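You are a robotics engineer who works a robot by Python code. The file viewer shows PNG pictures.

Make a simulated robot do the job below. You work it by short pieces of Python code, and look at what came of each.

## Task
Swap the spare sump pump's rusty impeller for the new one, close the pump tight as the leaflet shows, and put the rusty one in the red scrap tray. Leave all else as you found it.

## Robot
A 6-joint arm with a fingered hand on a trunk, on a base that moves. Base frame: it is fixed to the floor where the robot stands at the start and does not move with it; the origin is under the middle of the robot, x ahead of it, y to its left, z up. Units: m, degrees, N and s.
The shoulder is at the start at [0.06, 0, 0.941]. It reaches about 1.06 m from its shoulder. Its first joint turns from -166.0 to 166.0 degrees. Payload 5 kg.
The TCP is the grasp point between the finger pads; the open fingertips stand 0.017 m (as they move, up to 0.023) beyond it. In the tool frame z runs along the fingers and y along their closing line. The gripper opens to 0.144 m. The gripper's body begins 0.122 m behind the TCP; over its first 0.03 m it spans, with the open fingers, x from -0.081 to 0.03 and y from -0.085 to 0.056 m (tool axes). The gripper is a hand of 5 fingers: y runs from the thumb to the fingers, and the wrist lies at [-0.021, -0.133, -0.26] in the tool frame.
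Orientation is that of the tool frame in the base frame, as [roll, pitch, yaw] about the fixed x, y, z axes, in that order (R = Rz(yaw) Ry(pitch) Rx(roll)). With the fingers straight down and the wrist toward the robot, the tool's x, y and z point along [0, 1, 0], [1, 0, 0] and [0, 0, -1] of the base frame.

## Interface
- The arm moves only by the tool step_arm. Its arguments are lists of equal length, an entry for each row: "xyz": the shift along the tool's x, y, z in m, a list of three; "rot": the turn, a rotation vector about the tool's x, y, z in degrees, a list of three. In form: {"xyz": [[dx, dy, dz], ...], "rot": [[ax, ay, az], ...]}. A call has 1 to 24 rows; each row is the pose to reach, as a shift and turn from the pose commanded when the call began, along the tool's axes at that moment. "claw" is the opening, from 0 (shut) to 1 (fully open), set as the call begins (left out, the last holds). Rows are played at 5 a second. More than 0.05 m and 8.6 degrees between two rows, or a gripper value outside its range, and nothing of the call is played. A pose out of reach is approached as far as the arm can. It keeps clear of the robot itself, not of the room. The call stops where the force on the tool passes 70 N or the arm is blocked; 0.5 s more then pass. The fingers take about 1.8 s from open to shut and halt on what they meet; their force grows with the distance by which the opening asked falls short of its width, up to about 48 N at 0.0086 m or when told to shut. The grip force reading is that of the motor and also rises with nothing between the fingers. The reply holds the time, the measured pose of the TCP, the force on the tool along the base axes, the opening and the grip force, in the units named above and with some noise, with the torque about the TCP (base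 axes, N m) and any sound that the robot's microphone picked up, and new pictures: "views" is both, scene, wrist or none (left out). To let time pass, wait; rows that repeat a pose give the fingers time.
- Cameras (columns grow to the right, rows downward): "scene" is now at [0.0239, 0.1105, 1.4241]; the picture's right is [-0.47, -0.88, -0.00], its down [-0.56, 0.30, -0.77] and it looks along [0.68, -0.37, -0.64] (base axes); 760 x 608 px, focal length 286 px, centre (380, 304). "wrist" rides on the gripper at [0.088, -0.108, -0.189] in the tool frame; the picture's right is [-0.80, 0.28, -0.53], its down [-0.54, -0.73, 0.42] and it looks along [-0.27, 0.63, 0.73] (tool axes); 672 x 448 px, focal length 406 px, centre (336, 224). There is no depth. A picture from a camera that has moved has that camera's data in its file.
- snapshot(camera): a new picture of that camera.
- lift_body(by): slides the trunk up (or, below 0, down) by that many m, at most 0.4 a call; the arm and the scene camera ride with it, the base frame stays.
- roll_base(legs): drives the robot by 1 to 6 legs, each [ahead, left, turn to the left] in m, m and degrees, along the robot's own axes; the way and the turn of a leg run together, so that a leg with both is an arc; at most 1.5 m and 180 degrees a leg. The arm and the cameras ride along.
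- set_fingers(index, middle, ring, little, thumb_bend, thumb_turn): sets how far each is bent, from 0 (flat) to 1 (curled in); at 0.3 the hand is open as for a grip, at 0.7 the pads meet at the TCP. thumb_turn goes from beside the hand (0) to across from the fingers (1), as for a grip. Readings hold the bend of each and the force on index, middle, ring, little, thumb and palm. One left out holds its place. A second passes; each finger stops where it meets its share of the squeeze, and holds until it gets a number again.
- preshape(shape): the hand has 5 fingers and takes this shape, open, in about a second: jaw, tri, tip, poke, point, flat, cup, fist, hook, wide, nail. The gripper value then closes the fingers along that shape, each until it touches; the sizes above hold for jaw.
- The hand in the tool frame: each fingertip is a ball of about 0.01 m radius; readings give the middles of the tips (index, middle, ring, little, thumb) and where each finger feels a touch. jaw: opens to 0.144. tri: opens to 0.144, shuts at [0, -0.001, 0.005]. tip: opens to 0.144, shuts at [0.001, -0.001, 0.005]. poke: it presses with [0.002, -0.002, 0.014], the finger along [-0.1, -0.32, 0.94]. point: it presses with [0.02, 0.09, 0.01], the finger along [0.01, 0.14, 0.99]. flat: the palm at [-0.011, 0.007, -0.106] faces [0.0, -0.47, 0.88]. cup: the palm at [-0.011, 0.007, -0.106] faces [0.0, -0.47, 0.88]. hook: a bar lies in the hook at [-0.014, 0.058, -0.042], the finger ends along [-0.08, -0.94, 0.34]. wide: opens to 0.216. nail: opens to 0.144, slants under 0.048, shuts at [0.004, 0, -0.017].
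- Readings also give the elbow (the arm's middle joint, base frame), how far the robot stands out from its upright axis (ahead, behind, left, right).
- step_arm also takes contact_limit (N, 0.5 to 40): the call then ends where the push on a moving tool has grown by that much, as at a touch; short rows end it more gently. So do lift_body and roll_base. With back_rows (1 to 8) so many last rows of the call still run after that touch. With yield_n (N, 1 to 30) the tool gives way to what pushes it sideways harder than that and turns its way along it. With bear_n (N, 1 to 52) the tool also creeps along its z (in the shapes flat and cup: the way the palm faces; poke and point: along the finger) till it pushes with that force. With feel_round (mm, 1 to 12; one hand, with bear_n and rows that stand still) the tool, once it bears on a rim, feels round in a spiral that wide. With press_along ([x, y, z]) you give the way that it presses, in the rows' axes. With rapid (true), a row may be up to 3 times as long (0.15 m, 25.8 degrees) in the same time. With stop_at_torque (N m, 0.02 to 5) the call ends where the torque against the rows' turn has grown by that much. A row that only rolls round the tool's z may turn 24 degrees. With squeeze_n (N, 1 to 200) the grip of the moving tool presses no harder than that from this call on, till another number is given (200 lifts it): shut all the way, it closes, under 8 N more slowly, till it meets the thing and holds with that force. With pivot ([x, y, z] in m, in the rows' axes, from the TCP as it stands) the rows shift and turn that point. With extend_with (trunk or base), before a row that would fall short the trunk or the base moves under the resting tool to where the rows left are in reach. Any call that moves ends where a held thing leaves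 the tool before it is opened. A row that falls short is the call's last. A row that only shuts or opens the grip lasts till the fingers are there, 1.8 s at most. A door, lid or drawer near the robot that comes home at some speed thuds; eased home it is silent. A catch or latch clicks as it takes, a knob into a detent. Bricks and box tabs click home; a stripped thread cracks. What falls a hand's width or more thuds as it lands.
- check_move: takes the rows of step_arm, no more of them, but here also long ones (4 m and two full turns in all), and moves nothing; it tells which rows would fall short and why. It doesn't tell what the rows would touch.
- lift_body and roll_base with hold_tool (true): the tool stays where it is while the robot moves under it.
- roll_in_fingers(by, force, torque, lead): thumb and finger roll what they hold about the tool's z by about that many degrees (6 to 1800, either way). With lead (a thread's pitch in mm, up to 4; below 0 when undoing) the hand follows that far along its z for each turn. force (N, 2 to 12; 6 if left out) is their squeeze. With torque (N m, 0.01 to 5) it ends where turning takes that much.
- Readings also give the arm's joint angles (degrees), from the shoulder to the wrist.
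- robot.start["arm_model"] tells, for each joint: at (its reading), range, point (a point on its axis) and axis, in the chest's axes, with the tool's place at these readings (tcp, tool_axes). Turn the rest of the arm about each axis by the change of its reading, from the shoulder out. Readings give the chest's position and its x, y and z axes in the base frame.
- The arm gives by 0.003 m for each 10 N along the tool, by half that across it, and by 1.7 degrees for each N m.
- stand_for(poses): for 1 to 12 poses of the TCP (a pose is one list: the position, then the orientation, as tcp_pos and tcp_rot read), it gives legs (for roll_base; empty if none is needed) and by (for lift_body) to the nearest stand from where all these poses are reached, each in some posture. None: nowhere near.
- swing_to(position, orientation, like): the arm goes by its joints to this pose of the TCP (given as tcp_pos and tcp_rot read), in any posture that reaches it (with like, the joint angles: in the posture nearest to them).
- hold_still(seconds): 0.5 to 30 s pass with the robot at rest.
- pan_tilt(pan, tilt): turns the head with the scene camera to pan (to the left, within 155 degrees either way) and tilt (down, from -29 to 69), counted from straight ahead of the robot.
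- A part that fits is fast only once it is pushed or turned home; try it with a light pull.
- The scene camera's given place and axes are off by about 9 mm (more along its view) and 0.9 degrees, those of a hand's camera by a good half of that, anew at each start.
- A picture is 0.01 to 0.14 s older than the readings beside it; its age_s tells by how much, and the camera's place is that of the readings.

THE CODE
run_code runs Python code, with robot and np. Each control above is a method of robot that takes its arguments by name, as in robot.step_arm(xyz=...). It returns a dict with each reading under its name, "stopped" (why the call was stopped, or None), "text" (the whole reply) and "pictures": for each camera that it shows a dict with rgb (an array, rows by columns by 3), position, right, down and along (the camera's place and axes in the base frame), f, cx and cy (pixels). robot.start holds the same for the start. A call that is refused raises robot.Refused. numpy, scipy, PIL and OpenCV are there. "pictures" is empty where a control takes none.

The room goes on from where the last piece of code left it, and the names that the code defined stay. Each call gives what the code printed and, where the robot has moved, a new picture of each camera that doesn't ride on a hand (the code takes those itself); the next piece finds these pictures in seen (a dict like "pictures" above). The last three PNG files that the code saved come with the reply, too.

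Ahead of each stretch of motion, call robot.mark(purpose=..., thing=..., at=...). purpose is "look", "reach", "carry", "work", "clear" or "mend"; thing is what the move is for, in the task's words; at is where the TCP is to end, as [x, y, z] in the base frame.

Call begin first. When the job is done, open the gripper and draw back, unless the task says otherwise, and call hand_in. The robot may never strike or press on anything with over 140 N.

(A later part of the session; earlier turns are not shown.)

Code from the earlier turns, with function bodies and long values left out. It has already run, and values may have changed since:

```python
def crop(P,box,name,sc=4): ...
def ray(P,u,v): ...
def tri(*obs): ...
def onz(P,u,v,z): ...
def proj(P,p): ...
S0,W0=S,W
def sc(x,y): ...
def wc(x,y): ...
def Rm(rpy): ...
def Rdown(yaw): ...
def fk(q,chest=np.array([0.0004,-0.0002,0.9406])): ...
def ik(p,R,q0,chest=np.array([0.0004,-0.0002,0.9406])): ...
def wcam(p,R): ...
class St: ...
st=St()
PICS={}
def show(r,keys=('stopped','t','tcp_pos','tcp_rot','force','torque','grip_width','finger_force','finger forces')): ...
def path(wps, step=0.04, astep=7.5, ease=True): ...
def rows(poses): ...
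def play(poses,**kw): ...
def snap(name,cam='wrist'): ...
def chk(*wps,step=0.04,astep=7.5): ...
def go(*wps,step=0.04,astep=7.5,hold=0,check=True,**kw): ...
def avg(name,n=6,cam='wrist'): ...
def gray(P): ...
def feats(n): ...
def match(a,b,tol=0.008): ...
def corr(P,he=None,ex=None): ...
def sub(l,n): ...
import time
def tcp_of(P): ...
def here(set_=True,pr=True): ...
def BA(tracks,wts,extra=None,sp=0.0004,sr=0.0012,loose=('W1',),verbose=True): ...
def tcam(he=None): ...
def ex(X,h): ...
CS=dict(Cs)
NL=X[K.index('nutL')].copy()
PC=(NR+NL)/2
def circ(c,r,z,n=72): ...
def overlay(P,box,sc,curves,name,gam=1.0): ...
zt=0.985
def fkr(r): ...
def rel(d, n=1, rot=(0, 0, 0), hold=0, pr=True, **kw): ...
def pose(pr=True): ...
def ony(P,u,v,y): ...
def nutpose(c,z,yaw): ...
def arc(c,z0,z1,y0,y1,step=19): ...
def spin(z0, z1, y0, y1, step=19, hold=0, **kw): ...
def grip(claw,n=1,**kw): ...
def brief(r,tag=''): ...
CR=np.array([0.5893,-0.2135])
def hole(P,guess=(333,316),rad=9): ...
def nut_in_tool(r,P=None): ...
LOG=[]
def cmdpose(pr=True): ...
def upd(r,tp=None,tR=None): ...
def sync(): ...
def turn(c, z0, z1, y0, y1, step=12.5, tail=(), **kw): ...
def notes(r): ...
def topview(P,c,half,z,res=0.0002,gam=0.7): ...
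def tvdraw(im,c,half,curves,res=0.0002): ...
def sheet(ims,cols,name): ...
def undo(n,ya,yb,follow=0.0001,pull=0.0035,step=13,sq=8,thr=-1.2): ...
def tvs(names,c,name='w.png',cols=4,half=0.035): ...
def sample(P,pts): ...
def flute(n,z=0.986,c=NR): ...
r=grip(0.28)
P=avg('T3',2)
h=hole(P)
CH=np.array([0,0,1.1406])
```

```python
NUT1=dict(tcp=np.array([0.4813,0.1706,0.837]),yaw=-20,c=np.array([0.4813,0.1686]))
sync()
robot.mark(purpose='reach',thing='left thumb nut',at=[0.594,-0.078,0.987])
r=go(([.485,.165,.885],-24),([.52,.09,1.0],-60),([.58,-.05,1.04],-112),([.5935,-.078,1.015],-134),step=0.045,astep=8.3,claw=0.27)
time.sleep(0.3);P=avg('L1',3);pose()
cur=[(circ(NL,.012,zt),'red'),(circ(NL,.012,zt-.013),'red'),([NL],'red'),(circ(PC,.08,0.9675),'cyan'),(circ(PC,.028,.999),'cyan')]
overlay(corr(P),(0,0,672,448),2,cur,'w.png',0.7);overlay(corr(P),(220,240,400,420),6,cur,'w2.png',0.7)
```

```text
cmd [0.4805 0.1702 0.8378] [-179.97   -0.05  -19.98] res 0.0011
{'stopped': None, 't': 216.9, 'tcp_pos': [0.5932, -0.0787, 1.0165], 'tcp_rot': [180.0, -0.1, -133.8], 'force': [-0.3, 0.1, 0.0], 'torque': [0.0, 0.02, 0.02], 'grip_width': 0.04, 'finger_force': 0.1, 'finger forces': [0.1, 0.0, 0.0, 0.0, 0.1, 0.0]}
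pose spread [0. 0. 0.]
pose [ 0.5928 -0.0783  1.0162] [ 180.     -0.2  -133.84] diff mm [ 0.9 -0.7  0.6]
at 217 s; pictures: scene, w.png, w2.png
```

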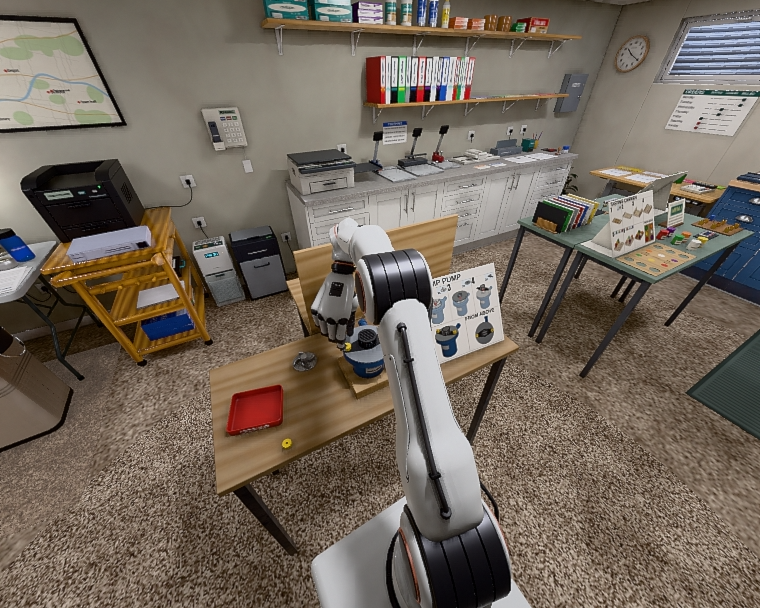

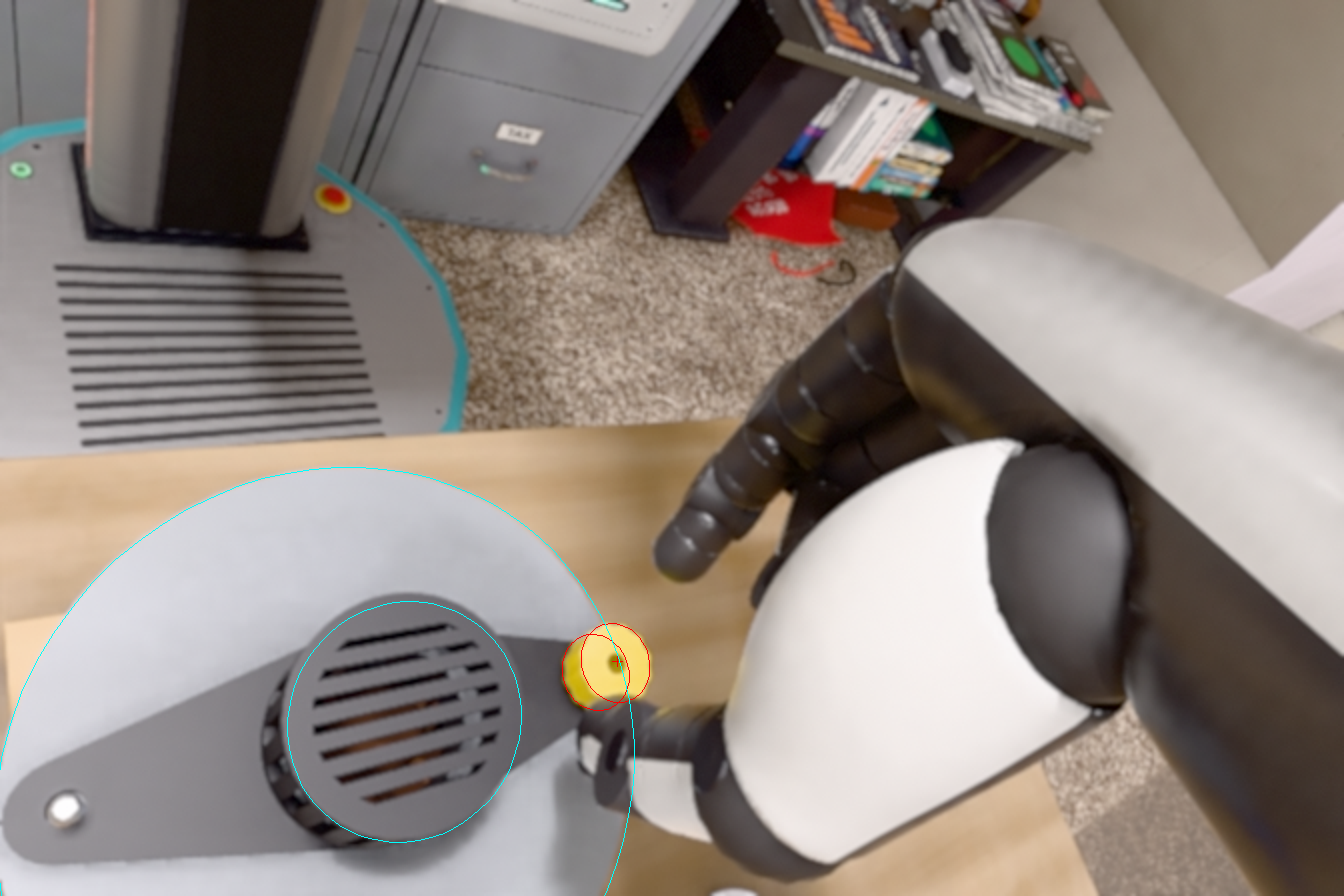

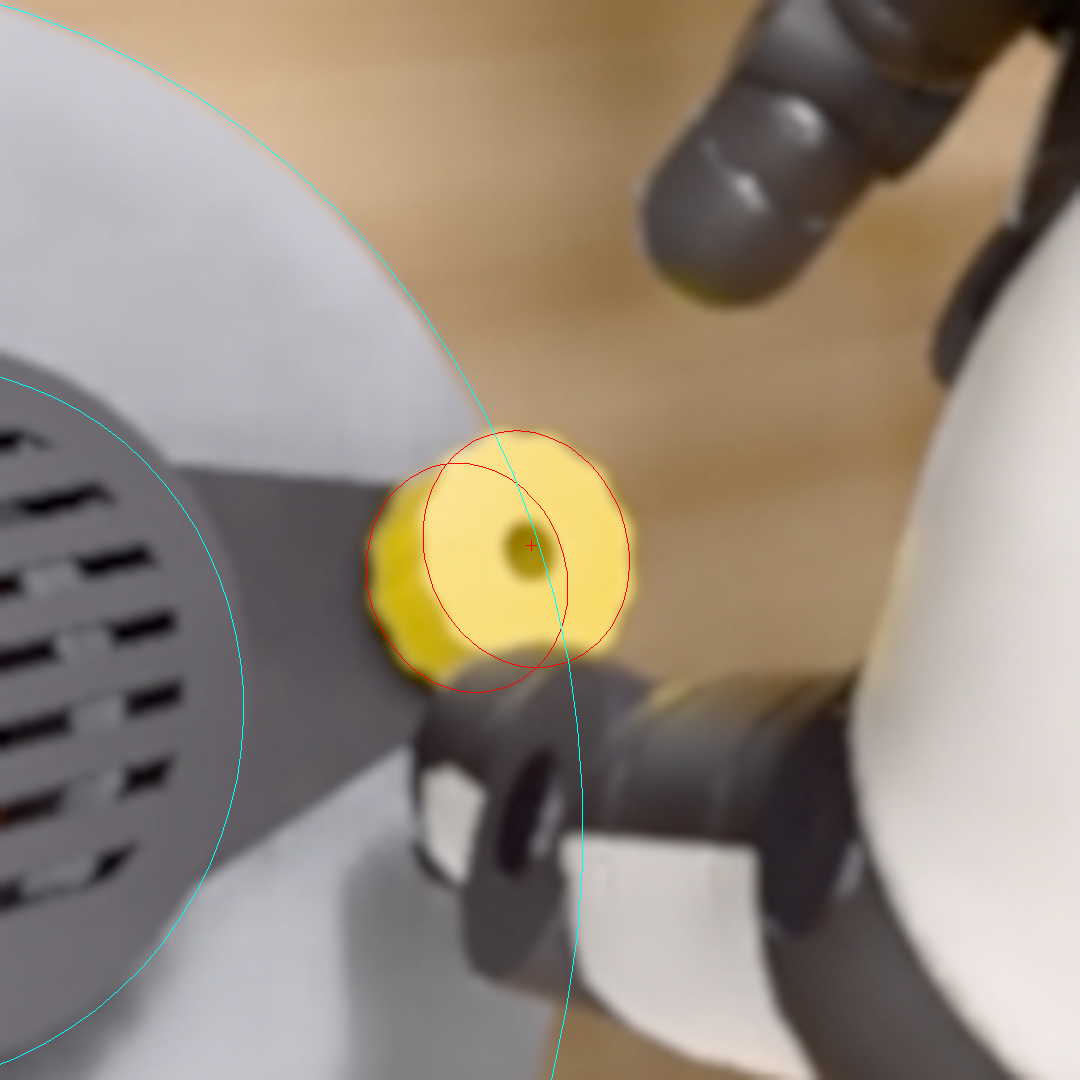

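```python
print('left nut',onz(corr(P),220+529/6,240+551/6,0.985),'right stud',tri((corr(P),65/2,808/2),(corr(PICS['R1']),200+510/6,260+482/6)))
CL=np.array([0.5943,-0.0783])
r=go(([*CL,0.9868],-134),step=0.008,claw=0.25,contact_limit=4);pose()
robot.mark(purpose='work',thing='left thumb nut',at=[0.5943,-0.0783,0.99])
r=grip(0,1,squeeze_n=20);brief(r);print(r['fingertips'],nut_in_tool(r))
y=-134
for k in range(4):
    r=turn(None,0,0,y,y+6,tail=(0,0));y+=6;brief(r)
```

```text
left nut [ 0.5946 -0.0781  0.985 ] right stud (array([ 0.5867, -0.2137,  0.9774]), [0.00032719556036128576, 0.00032719556036116417])
{'stopped': None, 't': 218.4, 'tcp_pos': [0.5941, -0.0793, 0.9872], 'tcp_rot': [180.0, -0.2, -133.8], 'force': [0.2, 0.1, 1.2], 'torque': [-0.01, 0.03, 0.01], 'grip_width': 0.0357, 'finger_force': 0.0, 'finger forces': [0.1, 0.0, 0.0, 0.0, 0.0, 0.1]}
pose [ 0.5937 -0.078   0.9866] [ 179.9    -0.24 -133.84] diff mm [ 0.8 -2.5  1.2]
 t 219.9 None [0.5939, -0.0779, 0.9873] [180.0, 0.0, -133.7] F [-0.62, 1.48, 0.17] T [0.01, -0.1, 0.08] w 0.0207 ff 17.7 16.8 [[0.001, 0.0115, 0.0052], None, None, None, [0.0002, -0.017, 0.0082]] []
[[0.0007, 0.0188, 0.0048], [-0.0118, -0.0047, -0.0765], [-0.0346, -0.0105, -0.0873], [-0.0512, -0.0101, -0.0958], [-0.0012, -0.0211, 0.0042]] (array([ 0.0018, -0.0028, -0.0024]), array([332.0177, 316.3113]))
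 t 220.8 None [0.5943, -0.0777, 0.9875] [179.8, 0.1, -128.3] F [-0.83, 2.38, 0.34] T [0.04, 0.04, -0.07] w 0.0194 ff 18.9 16.5 [[0.0016, 0.0129, 0.0059], None, None, None, [0.0004, -0.0127, 0.0046]] []
 t 221.8 None [0.5939, -0.0782, 0.9873] [179.6, -0.4, -122.2] F [-1.05, 3.17, 0.06] T [0.01, 0.03, -0.04] w 0.0198 ff 19.4 16.7 [[0.0004, 0.0116, 0.0064], None, None, None, [-0.001, -0.0118, 0.0039]] []
 t 222.9 None [0.594, -0.0779, 0.9874] [180.0, 0.1, -115.8] F [-1.6, 2.71, 0.12] T [0.03, 0.03, -0.02] w 0.0199 ff 19.1 16.1 [[0.0016, 0.012, 0.0057], None, None, None, [-0.0003, -0.0136, 0.005]] []
 t 224.0 None [0.594, -0.0783, 0.9874] [179.6, -0.1, -110.1] F [-1.3, 2.05, -0.12] T [0.04, 0.04, -0.01] w 0.0206 ff 13.8 11.9 [[0.001, 0.0122, 0.0063], None, None, None, [-0.0001, -0.0117, 0.0042]] []
at 224 s; pictures: scene
```

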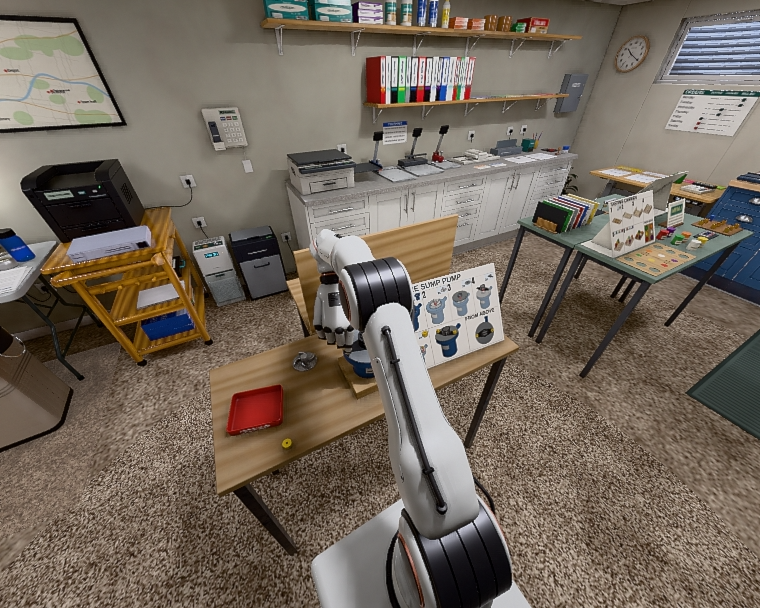

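```python
r=turn(None,0,0.0005,-110,-38,step=15,squeeze_n=9);brief(r)
r=grip(0.23);r=turn(None,0.0005,0.0006,-38,-134,step=19.5);brief(r)
TOT=96-4
def run_strokes(n,ya,yb,follow,sq=9,step=16.5):
    global TOT
    for k in range(n):
        r=grip(0,1,squeeze_n=sq)
        if r['grip_width']<0.015 or r['stopped']: brief(r,'BAD GRIP');return 'bad'
        P=snap('G%d'%(len(LOG)+1));nt,h=nut_in_tool(r,P);p0=r['tcp_pos']
        r=turn(None,0,follow,ya,yb,step=step);snap('E%d'%(len(LOG)+1));TOT+=abs(yb-ya)-3
        LOG.append((yb-ya,nt,p0[2],r['force']));print(len(LOG),TOT,'t',r['t'],'tcp',p0,'nut',(nt*1000).round(1),'top',round(p0[2]-nt[2],4),'F',r['force'],'Tz',r['torque'][2],'w',r['grip_width'],r['stopped'],notes(r))
        if r['stopped'] or 'out of reach' in r['text'] or r['grip_width']<0.013: print(r['text']);return 'stop'
        r=grip(0.23);r=turn(None,0,0,yb,ya,step=19.5)
        if r['stopped'] or 'out of reach' in r['text']: print(r['text']);return 'stop'
    return 'more'
print(run_strokes(4,-134,-38,0.00015))
L=list(range(len(LOG)-3,len(LOG)+1));tvs(['G%d'%i for i in L]+['E%d'%i for i in L],CL,cols=4)
```

```text
t 225.5 None [0.5889, -0.0744, 0.9875] [179.9, 0.7, -37.9] F [-6.5, 6.0, 0.1] T [0.1, 0.18, -0.25] w 0.02 ff 13.6 6.6 [[0.0039, 0.0212, 0.0166], None, None, None, [0.0036, -0.0122, 0.0031]] []
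 t 228.9 None [0.5935, -0.0782, 0.9869] [179.9, -0.5, -134.3] F [-0.3, 0.2, -1.2] T [0.02, 0.0, 0.01] w 0.0341 ff 0.0 0.0 None []
20 185 t 232.1 tcp [0.5947, -0.0788, 0.9877] nut [ 0.6 -6.6 -4.4] top 0.9921 F [-6.0, 3.5, -1.1] Tz -0.19 w 0.0195 None []
21 278 t 239.1 tcp [0.5943, -0.0768, 0.987] nut [ 0.  -6.3 -3.9] top 0.9909 F [-7.6, 5.1, 0.7] Tz -0.21 w 0.0168 None []
22 371 t 246.4 tcp [0.5944, -0.0779, 0.9877] nut [-0.6 -5.8 -3. ] top 0.9907 F [-7.3, 2.8, 0.8] Tz -0.18 w 0.0192 None []
23 464 t 253.7 tcp [0.5939, -0.0775, 0.9866] nut [-0.5 -6.3 -4. ] top 0.9906 F [-7.5, 3.3, 1.5] Tz -0.21 w 0.0178 None []
more
at 258 s; pictures: scene, w.png
```

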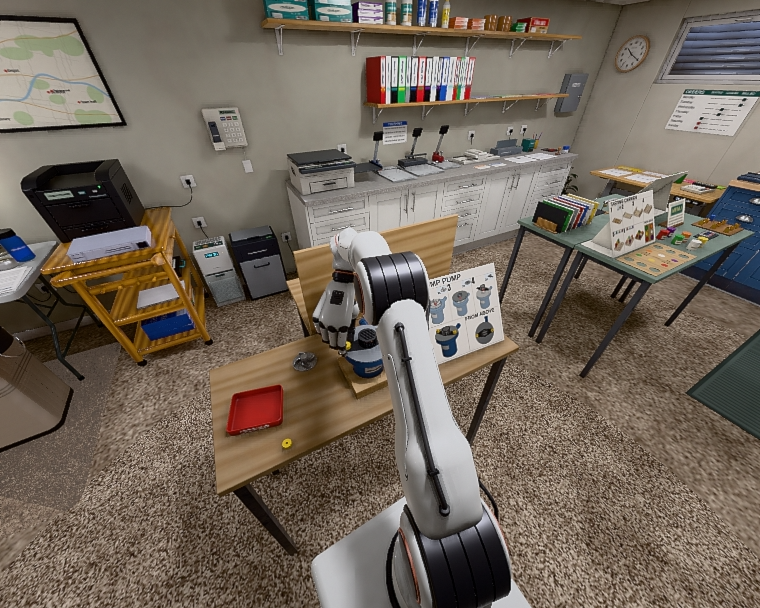

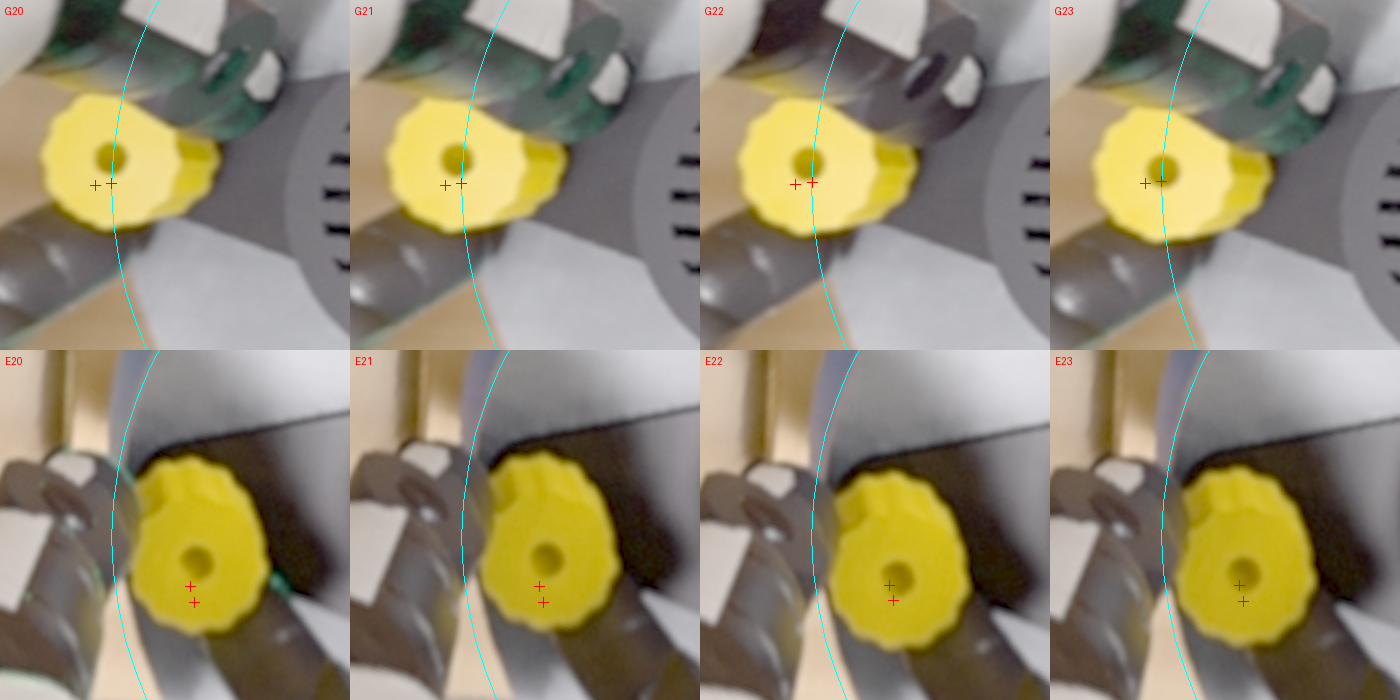

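```python
print(TOT,len(LOG));sync();pose();print(st.last['text'])
P=avg('L2',4)
overlay(corr(P),(0,0,672,448),2,cur,'w.png',0.7)
ims=[tvdraw(topview(corr(PICS[n]),PC,0.12,0.9675,res=0.0003),PC,0.12,[(circ(PC,.08,0),'cyan')],res=0.0003) for n in ('L1','L2')]
sheet(ims,2,'w2.png')
S=avg('S8',4,'scene');crop(S,(280,300,440,420),'s.png',7)
```

```text
464 23
cmd [ 0.5943 -0.0785  0.9878] [-179.89    0.   -133.97] res 0.0009
pose [ 0.5932 -0.0777  0.9882] [ 179.95   -0.54 -134.32] diff mm [ 0.8 -0.6  1.7]
t: 257.5
tcp_pos: [0.5936, -0.078, 0.989]
tcp_rot: [-180.0, -0.5, -134.4]
force: [-0.1, 0.7, 0.0]
torque: [-0.01, -0.01, 0.01]
grip_width: 0.0363
finger_force: 0.1
shape: tip
bend: [0.6, 0.93, 0.95, 0.96, 0.6, 1.0]
finger forces: [0.0, 0.0, 0.0, 0.0, 0.0, 0.1]
fingertips: [[0.0, 0.0275, 0.0052], [-0.0123, -0.0065, -0.068], [-0.0348, -0.01, -0.0779], [-0.0507, -0.0124, -0.0876], [-0.0001, -0.0279, 0.0039]]
joint angles: [13.5, 42.9, 0.0, 70.1, -25.3, 123.7, 165.7]
elbow: [0.3222, -0.0654, 1.3737]
joints allow a turn about the tool's z of: [0.0, -200.0]
trunk travel left (down, up): [-0.55, 0.04]
robot x, y, heading: [-0.0035, 0.0002, -0.0]
stands out: [0.772, 0.319, 0.319, 0.319]
chest position: [0.0014, -0.0014, 1.1413]
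chest axes: [[1.0, 0.0002, -0.0013], [-0.0002, 1.0, 0.0], [0.0013, 0.0, 1.0]]
head pan, tilt: [-28.3, 39.5]
pose spread [0. 0. 0.]
pose spread [0. 0. 0.]
at 258 s; pictures: scene, w.png, w2.png, s.png
```

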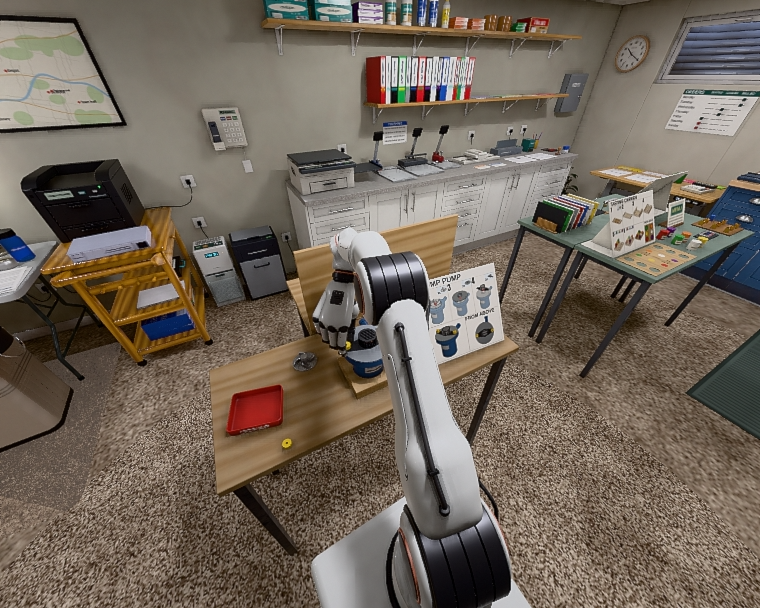

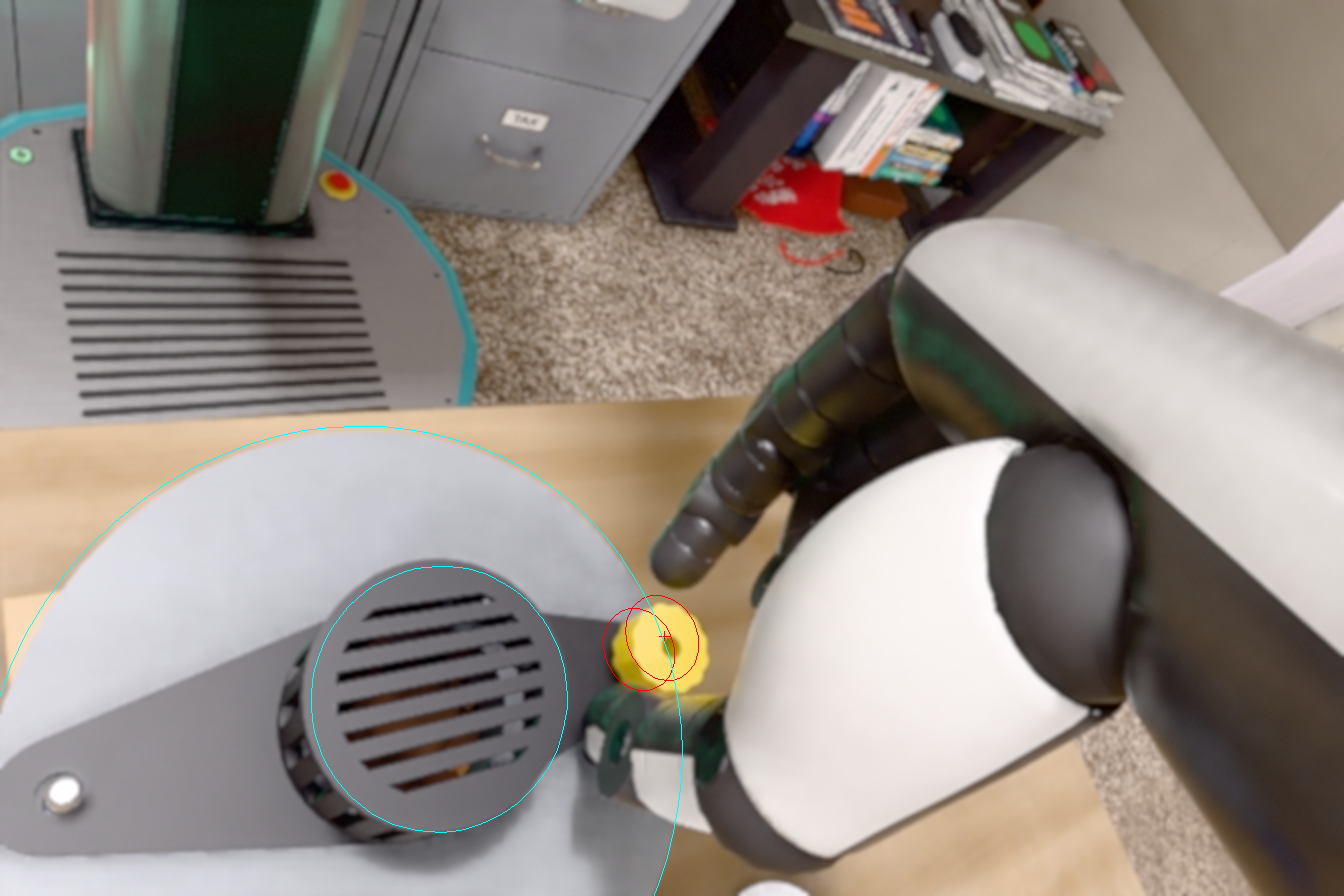

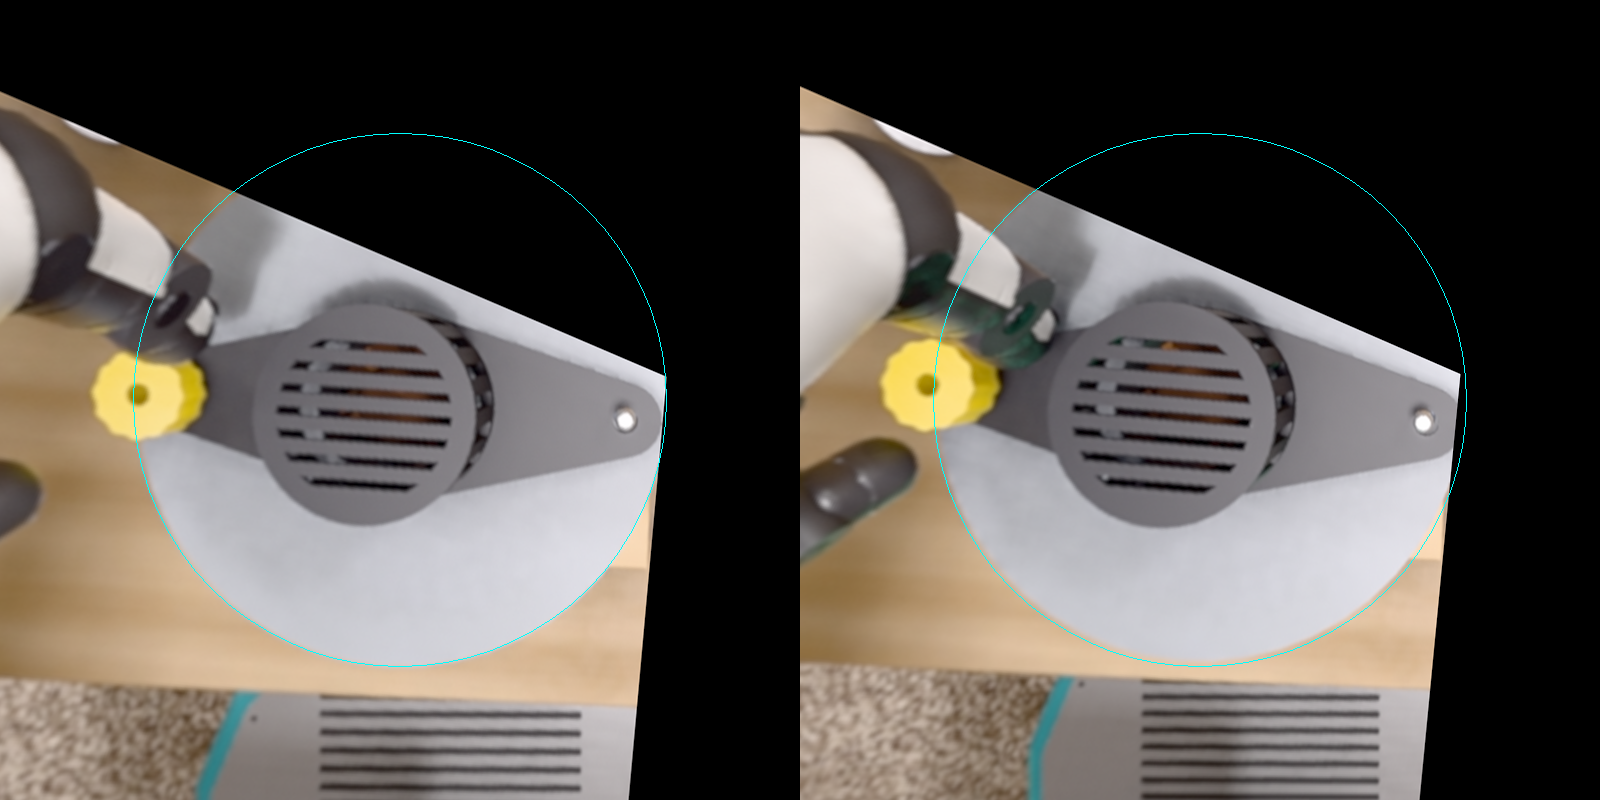

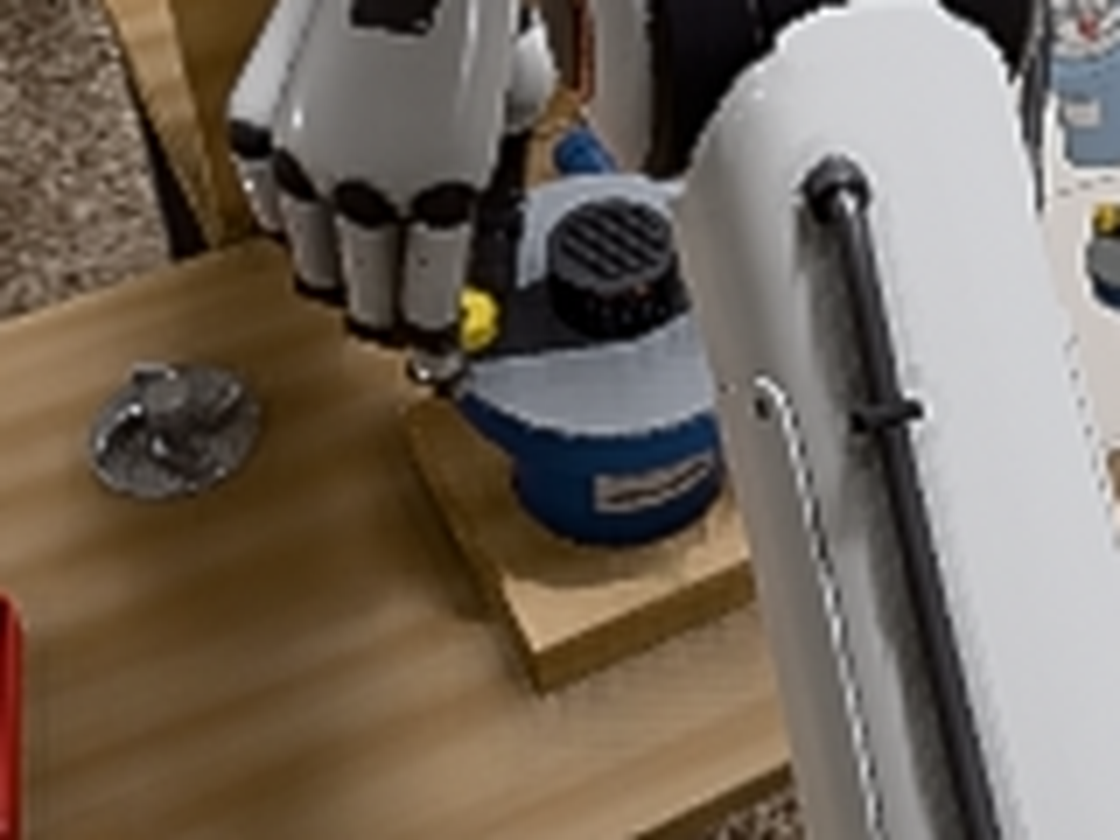

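```python
h=hole(P,(335,323));c=onz(corr(P),*h,0.9865);print(h,c)
CL=c[:2].copy()
robot.mark(purpose='work',thing='left thumb nut',at=[float(CL[0]),float(CL[1]),0.992])
r=go(([*CL,0.9885],-133),check=False)
def tipmid(r):
    f=r['fingertips'];return (f[0][1]+f[4][1])/2+0.0012
def nut_in_tool(r,P=None):
    P=P or robot.snapshot(camera='wrist')['pictures']['wrist']
    h=hole(P);return ony(tcam(),*h,tipmid(r)),h
def run_strokes(n,ya,yb,follow,sq=9,step=17.5,fmax=5.5):
    global TOT
    for k in range(n):
        r=grip(0,1,squeeze_n=sq)
        if r['grip_width']<0.015 or r['stopped']: brief(r,'BAD GRIP');return 'bad'
        P=snap('G%d'%(len(LOG)+1));nt,h=nut_in_tool(r,P);p0=r['tcp_pos']
        r=turn(None,0,follow,ya,yb,step=step);snap('E%d'%(len(LOG)+1));TOT+=abs(yb-ya)-3;F=r['force']
        LOG.append((yb-ya,nt,p0[2],F));print(len(LOG),TOT,'t',r['t'],'tcp',p0,'nut',(nt*1000).round(1),'top',round(p0[2]-nt[2],4),'F',F,'Tz',r['torque'][2],'w',r['grip_width'],r['stopped'],notes(r))
        if r['stopped'] or 'out of reach' in r['text'] or r['grip_width']<0.013: print(r['text']);return 'stop'
        r=grip(0.23);r=turn(None,0,0,yb,ya,step=19.5)
        if r['stopped'] or 'out of reach' in r['text']: print(r['text']);return 'stop'
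        if np.hypot(*F[:2])>fmax: return 'side force'
    return 'more'
print(run_strokes(4,-133,-63,0.0002))
L=list(range(len(LOG)-3,len(LOG)+1));tvs(['G%d'%i for i in L]+['E%d'%i for i in L],CL,cols=4)
```

```text
[335.5243 323.4485] [ 0.5976 -0.0777  0.9865]
{'stopped': None, 't': 258.2, 'tcp_pos': [0.5976, -0.0776, 0.9888], 'tcp_rot': [180.0, -0.4, -133.2], 'force': [0.2, 0.0, -0.1], 'torque': [-0.03, 0.04, 0.03], 'grip_width': 0.0363, 'finger_force': 0.0, 'finger forces': [0.1, 0.1, 0.0, 0.0, 0.0, 0.0]}
24 531 t 260.7 tcp [0.5976, -0.0774, 0.9885] nut [-1.8  0.3  5. ] top 0.9835 F [1.6, -2.7, 1.0] Tz -0.06 w 0.0226 None []
25 598 t 266.5 tcp [0.5986, -0.0785, 0.9891] nut [-0.9 -0.1  2.7] top 0.9864 F [3.1, -1.5, 0.7] Tz -0.02 w 0.0198 None []
26 665 t 272.1 tcp [0.5973, -0.0778, 0.9891] nut [-0.3 -1.4  2.5] top 0.9866 F [-1.2, -3.2, 0.9] Tz -0.04 w 0.019 None []
27 732 t 277.7 tcp [0.5959, -0.0771, 0.9894] nut [ 0.3 -1.4  1.9] top 0.9875 F [-1.0, -1.3, -0.3] Tz -0.02 w 0.0208 None []
more
at 280 s; pictures: scene, w.png
```

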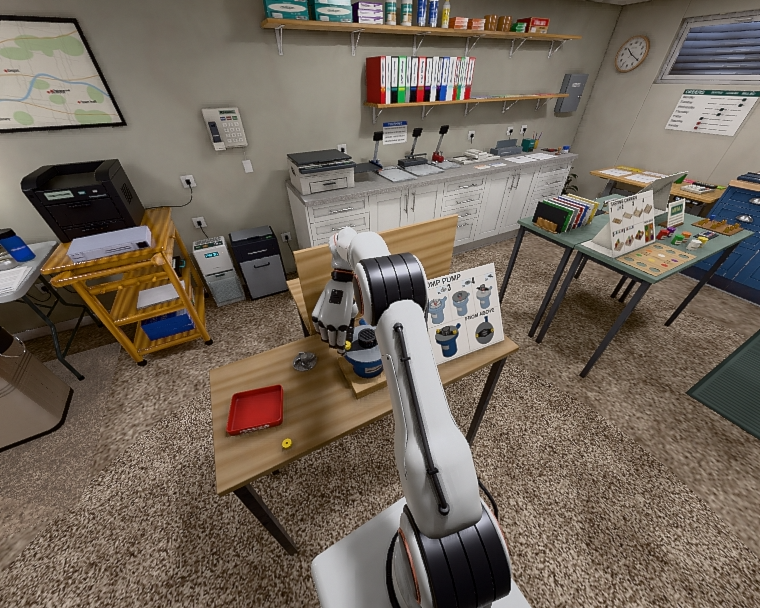

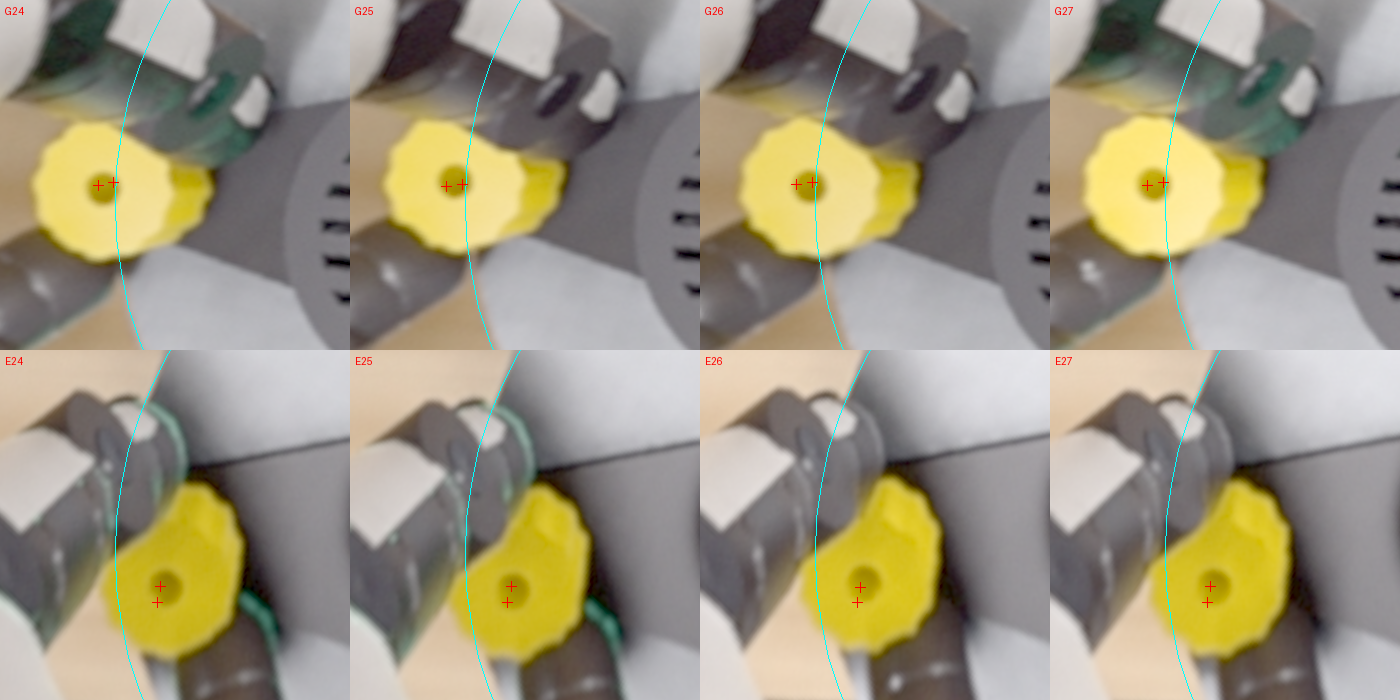

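```python
res=run_strokes(5,-133,-58,0.0,step=19);print(res)
if res=='more':
    res=undo(7,-133,-58,follow=0.0,pull=0.0053,sq=10,thr=-1.6,step=19);print(res)
L=list(range(len(LOG)-3,len(LOG)+1));tvs(['G%d'%i for i in L]+['E%d'%i for i in L],CL,cols=4)
```

```text
28 804 t 283.3 tcp [0.5975, -0.0774, 0.9889] nut [-0.4 -1.4  1.4] top 0.9875 F [-0.8, -2.6, 0.0] Tz -0.02 w 0.0201 None []
29 876 t 288.9 tcp [0.5982, -0.0782, 0.9897] nut [-0.9 -0.4  2.6] top 0.9871 F [0.1, -2.5, 1.0] Tz -0.05 w 0.0186 None []
30 948 t 294.2 tcp [0.5971, -0.0782, 0.9887] nut [-1.2 -0.1  2.6] top 0.9861 F [1.6, -1.4, 0.1] Tz -0.03 w 0.0204 None []
31 1020 t 299.4 tcp [0.5973, -0.0775, 0.9893] nut [-0.8 -0.1  2.9] top 0.9864 F [2.2, -2.0, 0.7] Tz -0.01 w 0.0196 None []
32 1092 t 305.0 tcp [0.5983, -0.0775, 0.9892] nut [ 0.1 -0.6  1.6] top 0.9876 F [2.9, -1.0, 1.7] Tz 0.02 w 0.0193 None []
more
33 t 311.2 tcp [0.5971, -0.0775, 0.99] nut [-1.  -1.2  2.7] top 0.9873 F [-1.35, -1.77, -4.76] Tz -0.03 w 0.02 None []
34 t 317.5 tcp [0.5981, -0.0775, 0.988] nut [ 0.6 -1.7 -0.1] top 0.9881 F [-0.48, -1.63, -6.99] Tz -0.05 w 0.024 None []
35 t 324.9 tcp [0.5964, -0.0774, 0.988] nut [-0.4 -1.9 -0.6] top 0.9886 F [-1.17, -2.28, -7.36] Tz -0.04 w 0.0202 None []
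36 t 331.8 tcp [0.5976, -0.077, 0.989] nut [-0.5 -0.3  1.4] top 0.9876 F [0.0, -0.28, -0.03] Tz -0.02 w 0.021 None []
maybe
at 332 s; pictures: scene, w.png
```

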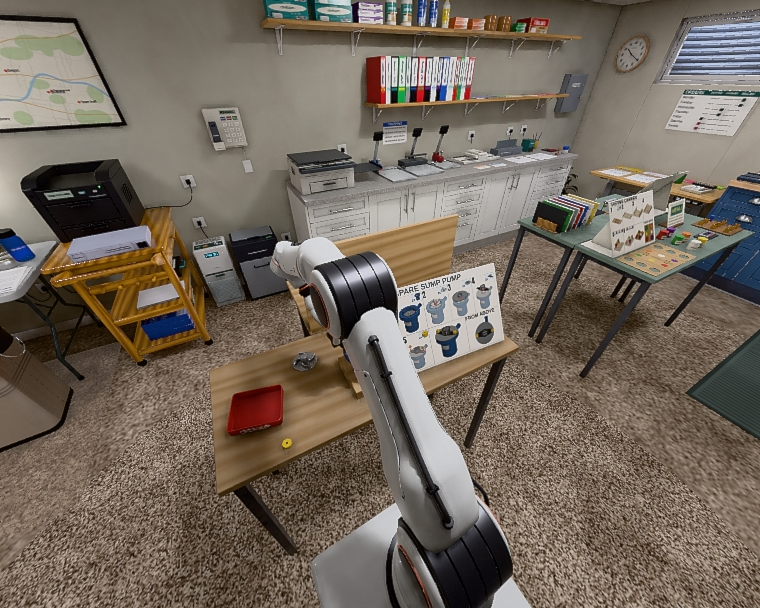

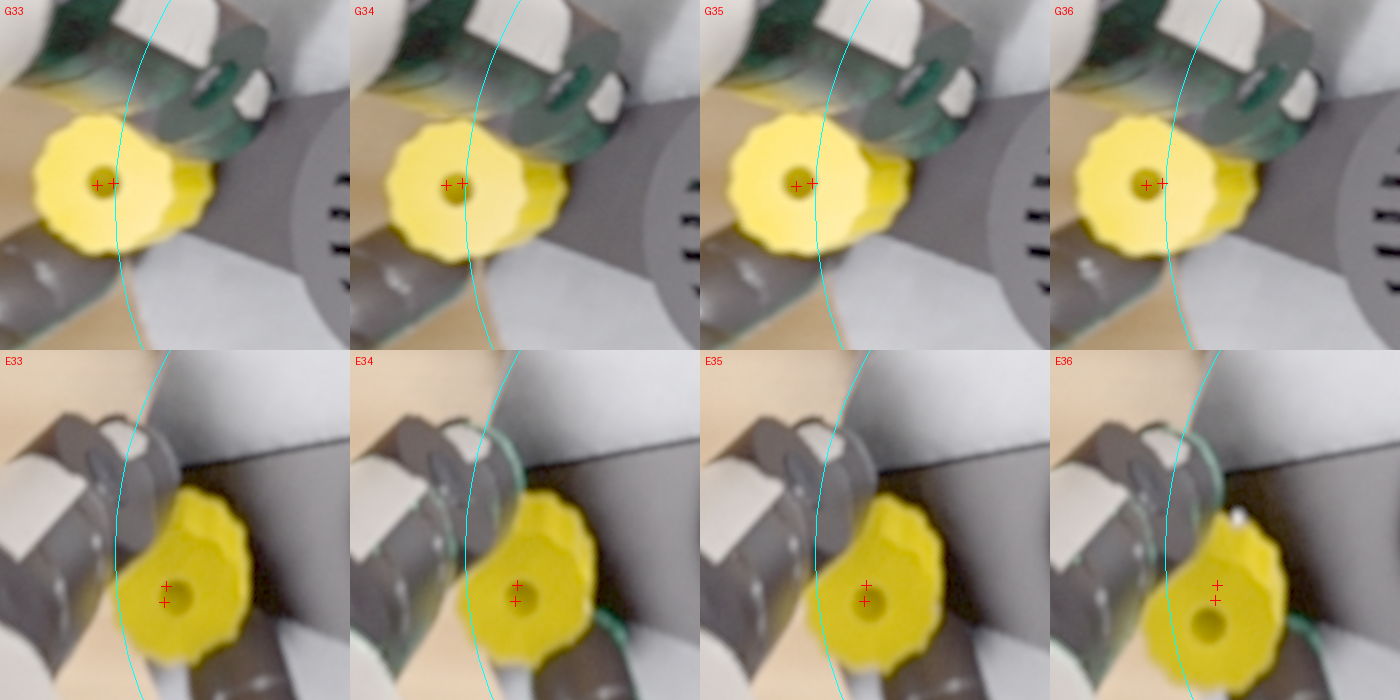

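```python
r=st.last;print(nut_in_tool(r));sync()
robot.mark(purpose='carry',thing='left thumb nut',at=[0.482,0.222,0.837])
r=go(([st.p[0],st.p[1],1.035],-58),step=0.014)
time.sleep(0.2);P=avg('L3',2)
overlay(corr(P),(200,260,400,448),5,[([[*CL,0.978]],'red'),(circ(PC,.08,0.9675),'cyan')],'w.png',0.6)
r=go(([.56,.03,1.03],-45),([.50,.17,.94],-28),([.482,.222,.868],-20),([.482,.222,.846],-20),step=0.045)
r=go(([.482,.222,.830],-20),step=0.0015,contact_limit=2.5);print(nut_in_tool(r));pose()
assert r['stopped']
robot.mark(purpose='clear',thing='left thumb nut',at=[0.482,0.222,0.88])
r=grip(0.28);brief(r)
P=avg('T4',2);pp,_=pose();h=hole(P);print(h,onz(corr(P),*h,0.834),onz(tcam(),*h,0.003));crop(P,(200,200,440,420),'w2.png',4)
NUT2=dict(tcp=pp,yaw=-20,c=onz(corr(P),*h,0.834)[:2])
```

```text
(array([-0.0009, -0.0006,  0.0013]), array([333.3864, 317.1967]))
cmd [ 0.5975 -0.0774  0.9949] [179.97   0.05 -57.99] res 0.0008
{'stopped': None, 't': 332.9, 'tcp_pos': [0.5984, -0.0773, 1.0347], 'tcp_rot': [179.9, 0.3, -58.0], 'force': [0.4, -0.6, -0.2], 'torque': [0.0, -0.02, 0.02], 'grip_width': 0.021, 'finger_force': 10.0, 'finger forces': [8.8, 0.0, 0.0, 0.0, 9.0, 0.0]}
pose spread [0. 0. 0.]
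{'stopped': None, 't': 336.0, 'tcp_pos': [0.4813, 0.2229, 0.8463], 'tcp_rot': [180.0, -0.1, -19.9], 'force': [0.3, -0.5, -0.3], 'torque': [0.03, -0.01, 0.03], 'grip_width': 0.0201, 'finger_force': 4.1, 'finger forces': [3.6, 0.0, 0.0, 0.0, 3.6, 0.0]}
{'stopped': "stopped in row 8: the force on the tool changed by as much as was asked; the commanded pose now lies on the row's line, as far along as the tool got", 't': 338.1, 'tcp_pos': [0.4828, 0.2211, 0.8387], 'tcp_rot': [180.0, -0.1, -19.9], 'force': [0.5, -0.1, 0.3], 'torque': [0.0, 0.0, 0.03], 'grip_width': 0.0202, 'finger_force': 6.6, 'finger forces': [5.7, 0.0, 0.1, 0.0, 5.5, 0.0]}
(array([-0.0012, -0.0008,  0.0007]), array([334.3521, 317.314 ]))
pose [0.4826 0.2209 0.8377] [179.93  -0.07 -19.93] diff mm [0.5 0.4 2. ]
 t 339.6 None [0.4823, 0.2215, 0.8388] [180.0, -0.1, -19.9] F [0.12, -0.13, -0.07] T [-0.03, 0.0, -0.01] w 0.0427 ff 0.1 0.0 None []
pose spread [0. 0. 0.]
pose [0.4822 0.2209 0.8382] [179.89  -0.07 -19.86] diff mm [0.3 1.3 1.1]
[331.4894 319.803 ] [0.4812 0.222  0.834 ] [-0.0011 -0.0017  0.003 ]
at 340 s; pictures: scene, w.png, w2.png
```

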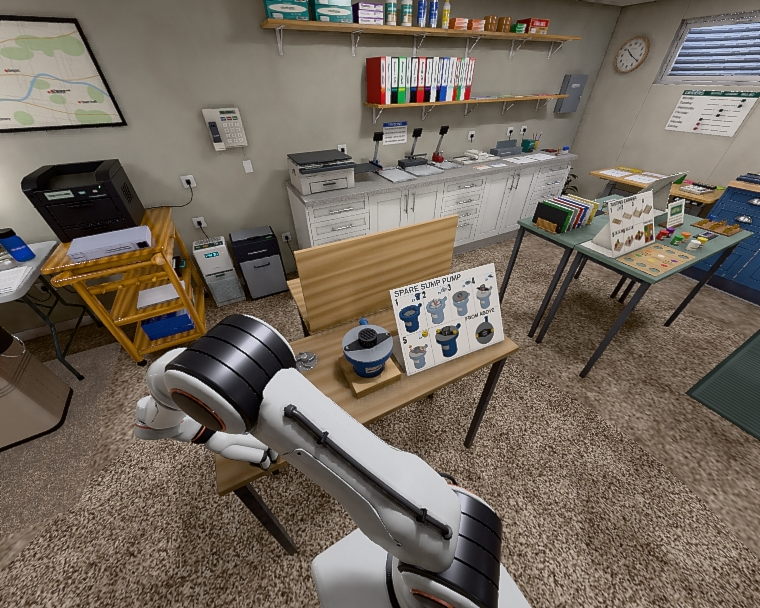

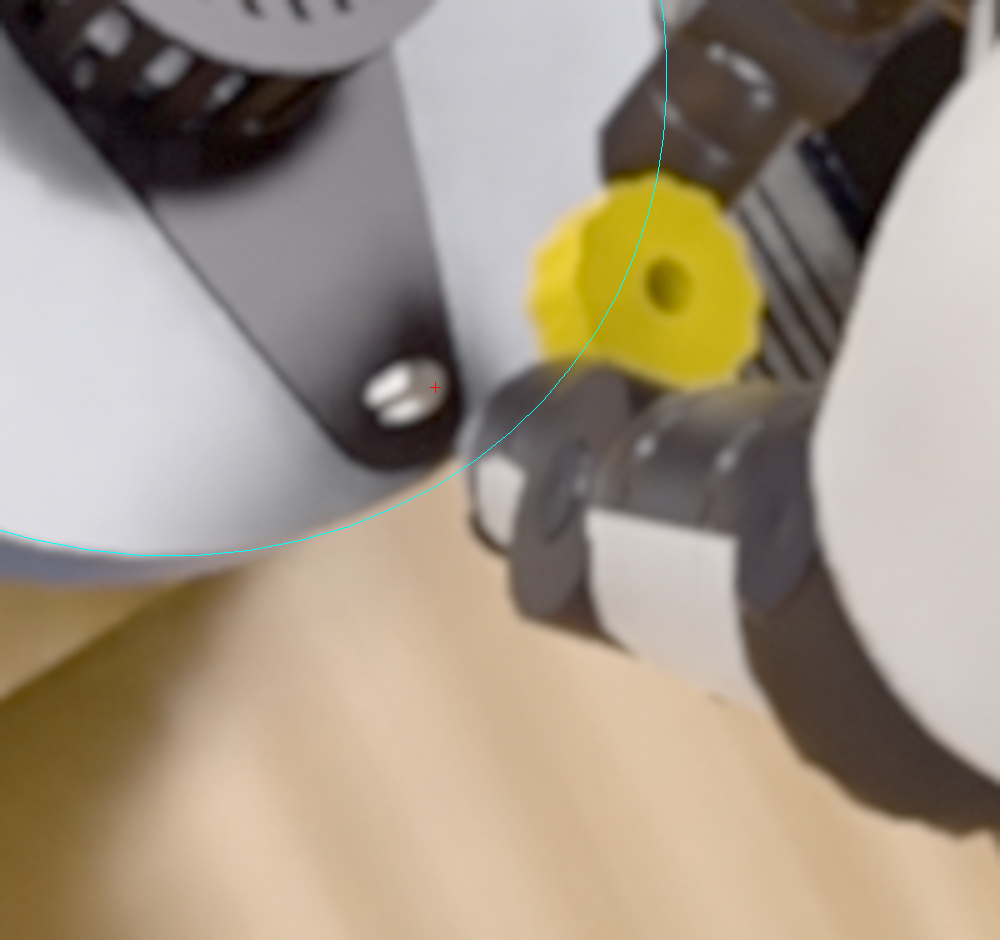

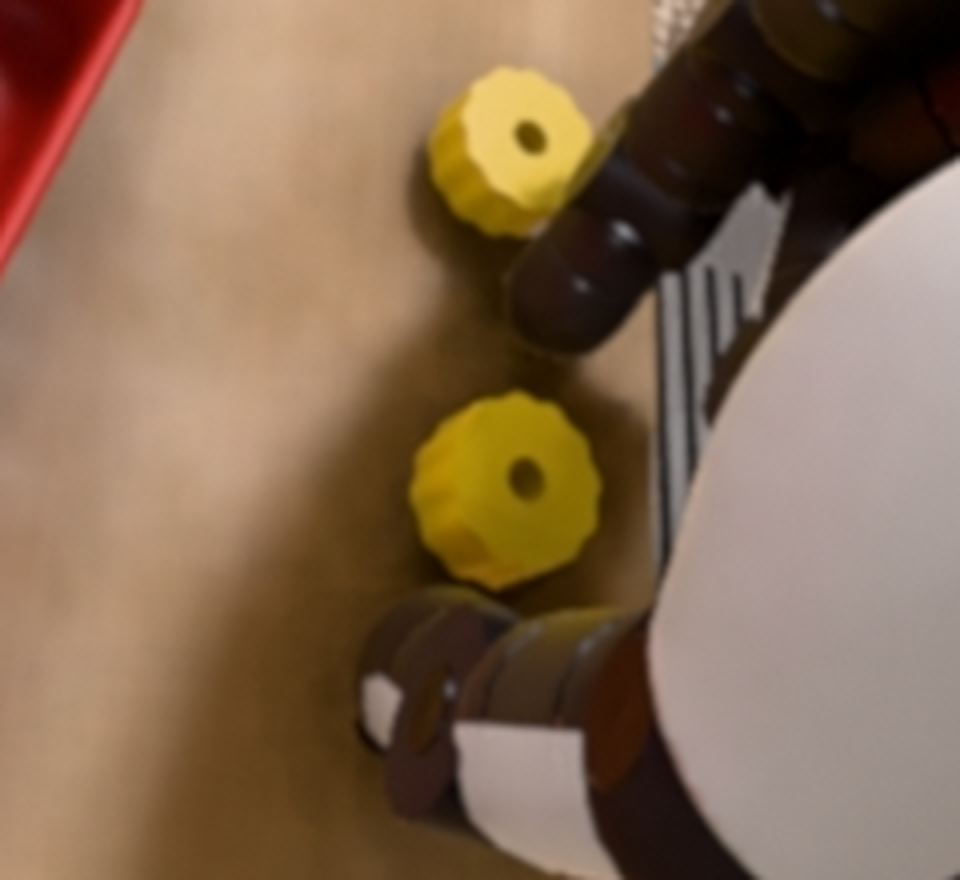

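```python
ZT=0.821
print('table far edge',onz(CS['W2'],0,187/2,ZT),onz(CS['W2'],460/2,88/2,ZT))
S=avg('S9',4,'scene')
ims=[topview(S,(0.64,0.05),0.33,ZT,res=0.0007,gam=0.8),topview(S0,(0.64,0.05),0.33,ZT,res=0.0007,gam=0.8)]
for im in ims:
    grid=[([[x,-.3,0],[x,.4,0]],'white') for x in (0.5,0.6,0.7,0.8)]+[([[.3,y,0],[1,y,0]],'white') for y in (0,0.1,0.2,0.3)]
    tvdraw(im,(0.64,0.05),0.33,grid+[(circ((.535,.04),.08,0),'lime'),(circ((.755,.195),.028,0),'lime'),([[.755,.115,0],[.755,.275,0]],'lime'),([[.5097,-.2218,0],[.5157,-.0625,0]],'cyan')],res=0.0007)
sheet(ims,2,'s.png')
IMP=np.array([.727,.036])
overlay(CS['W0'],(100,0,220,60),8,[(circ(IMP,.042,ZT+.003),'red')],'w.png')
crop(PICS['L3'],(265,320,305,355),'w2.png',16)
```

```text
table far edge [ 0.8519 -0.3409  0.821 ] [ 0.8342 -0.6971  0.821 ]
pose spread [0. 0. 0.]
at 340 s; pictures: s.png, w.png, w2.png
```

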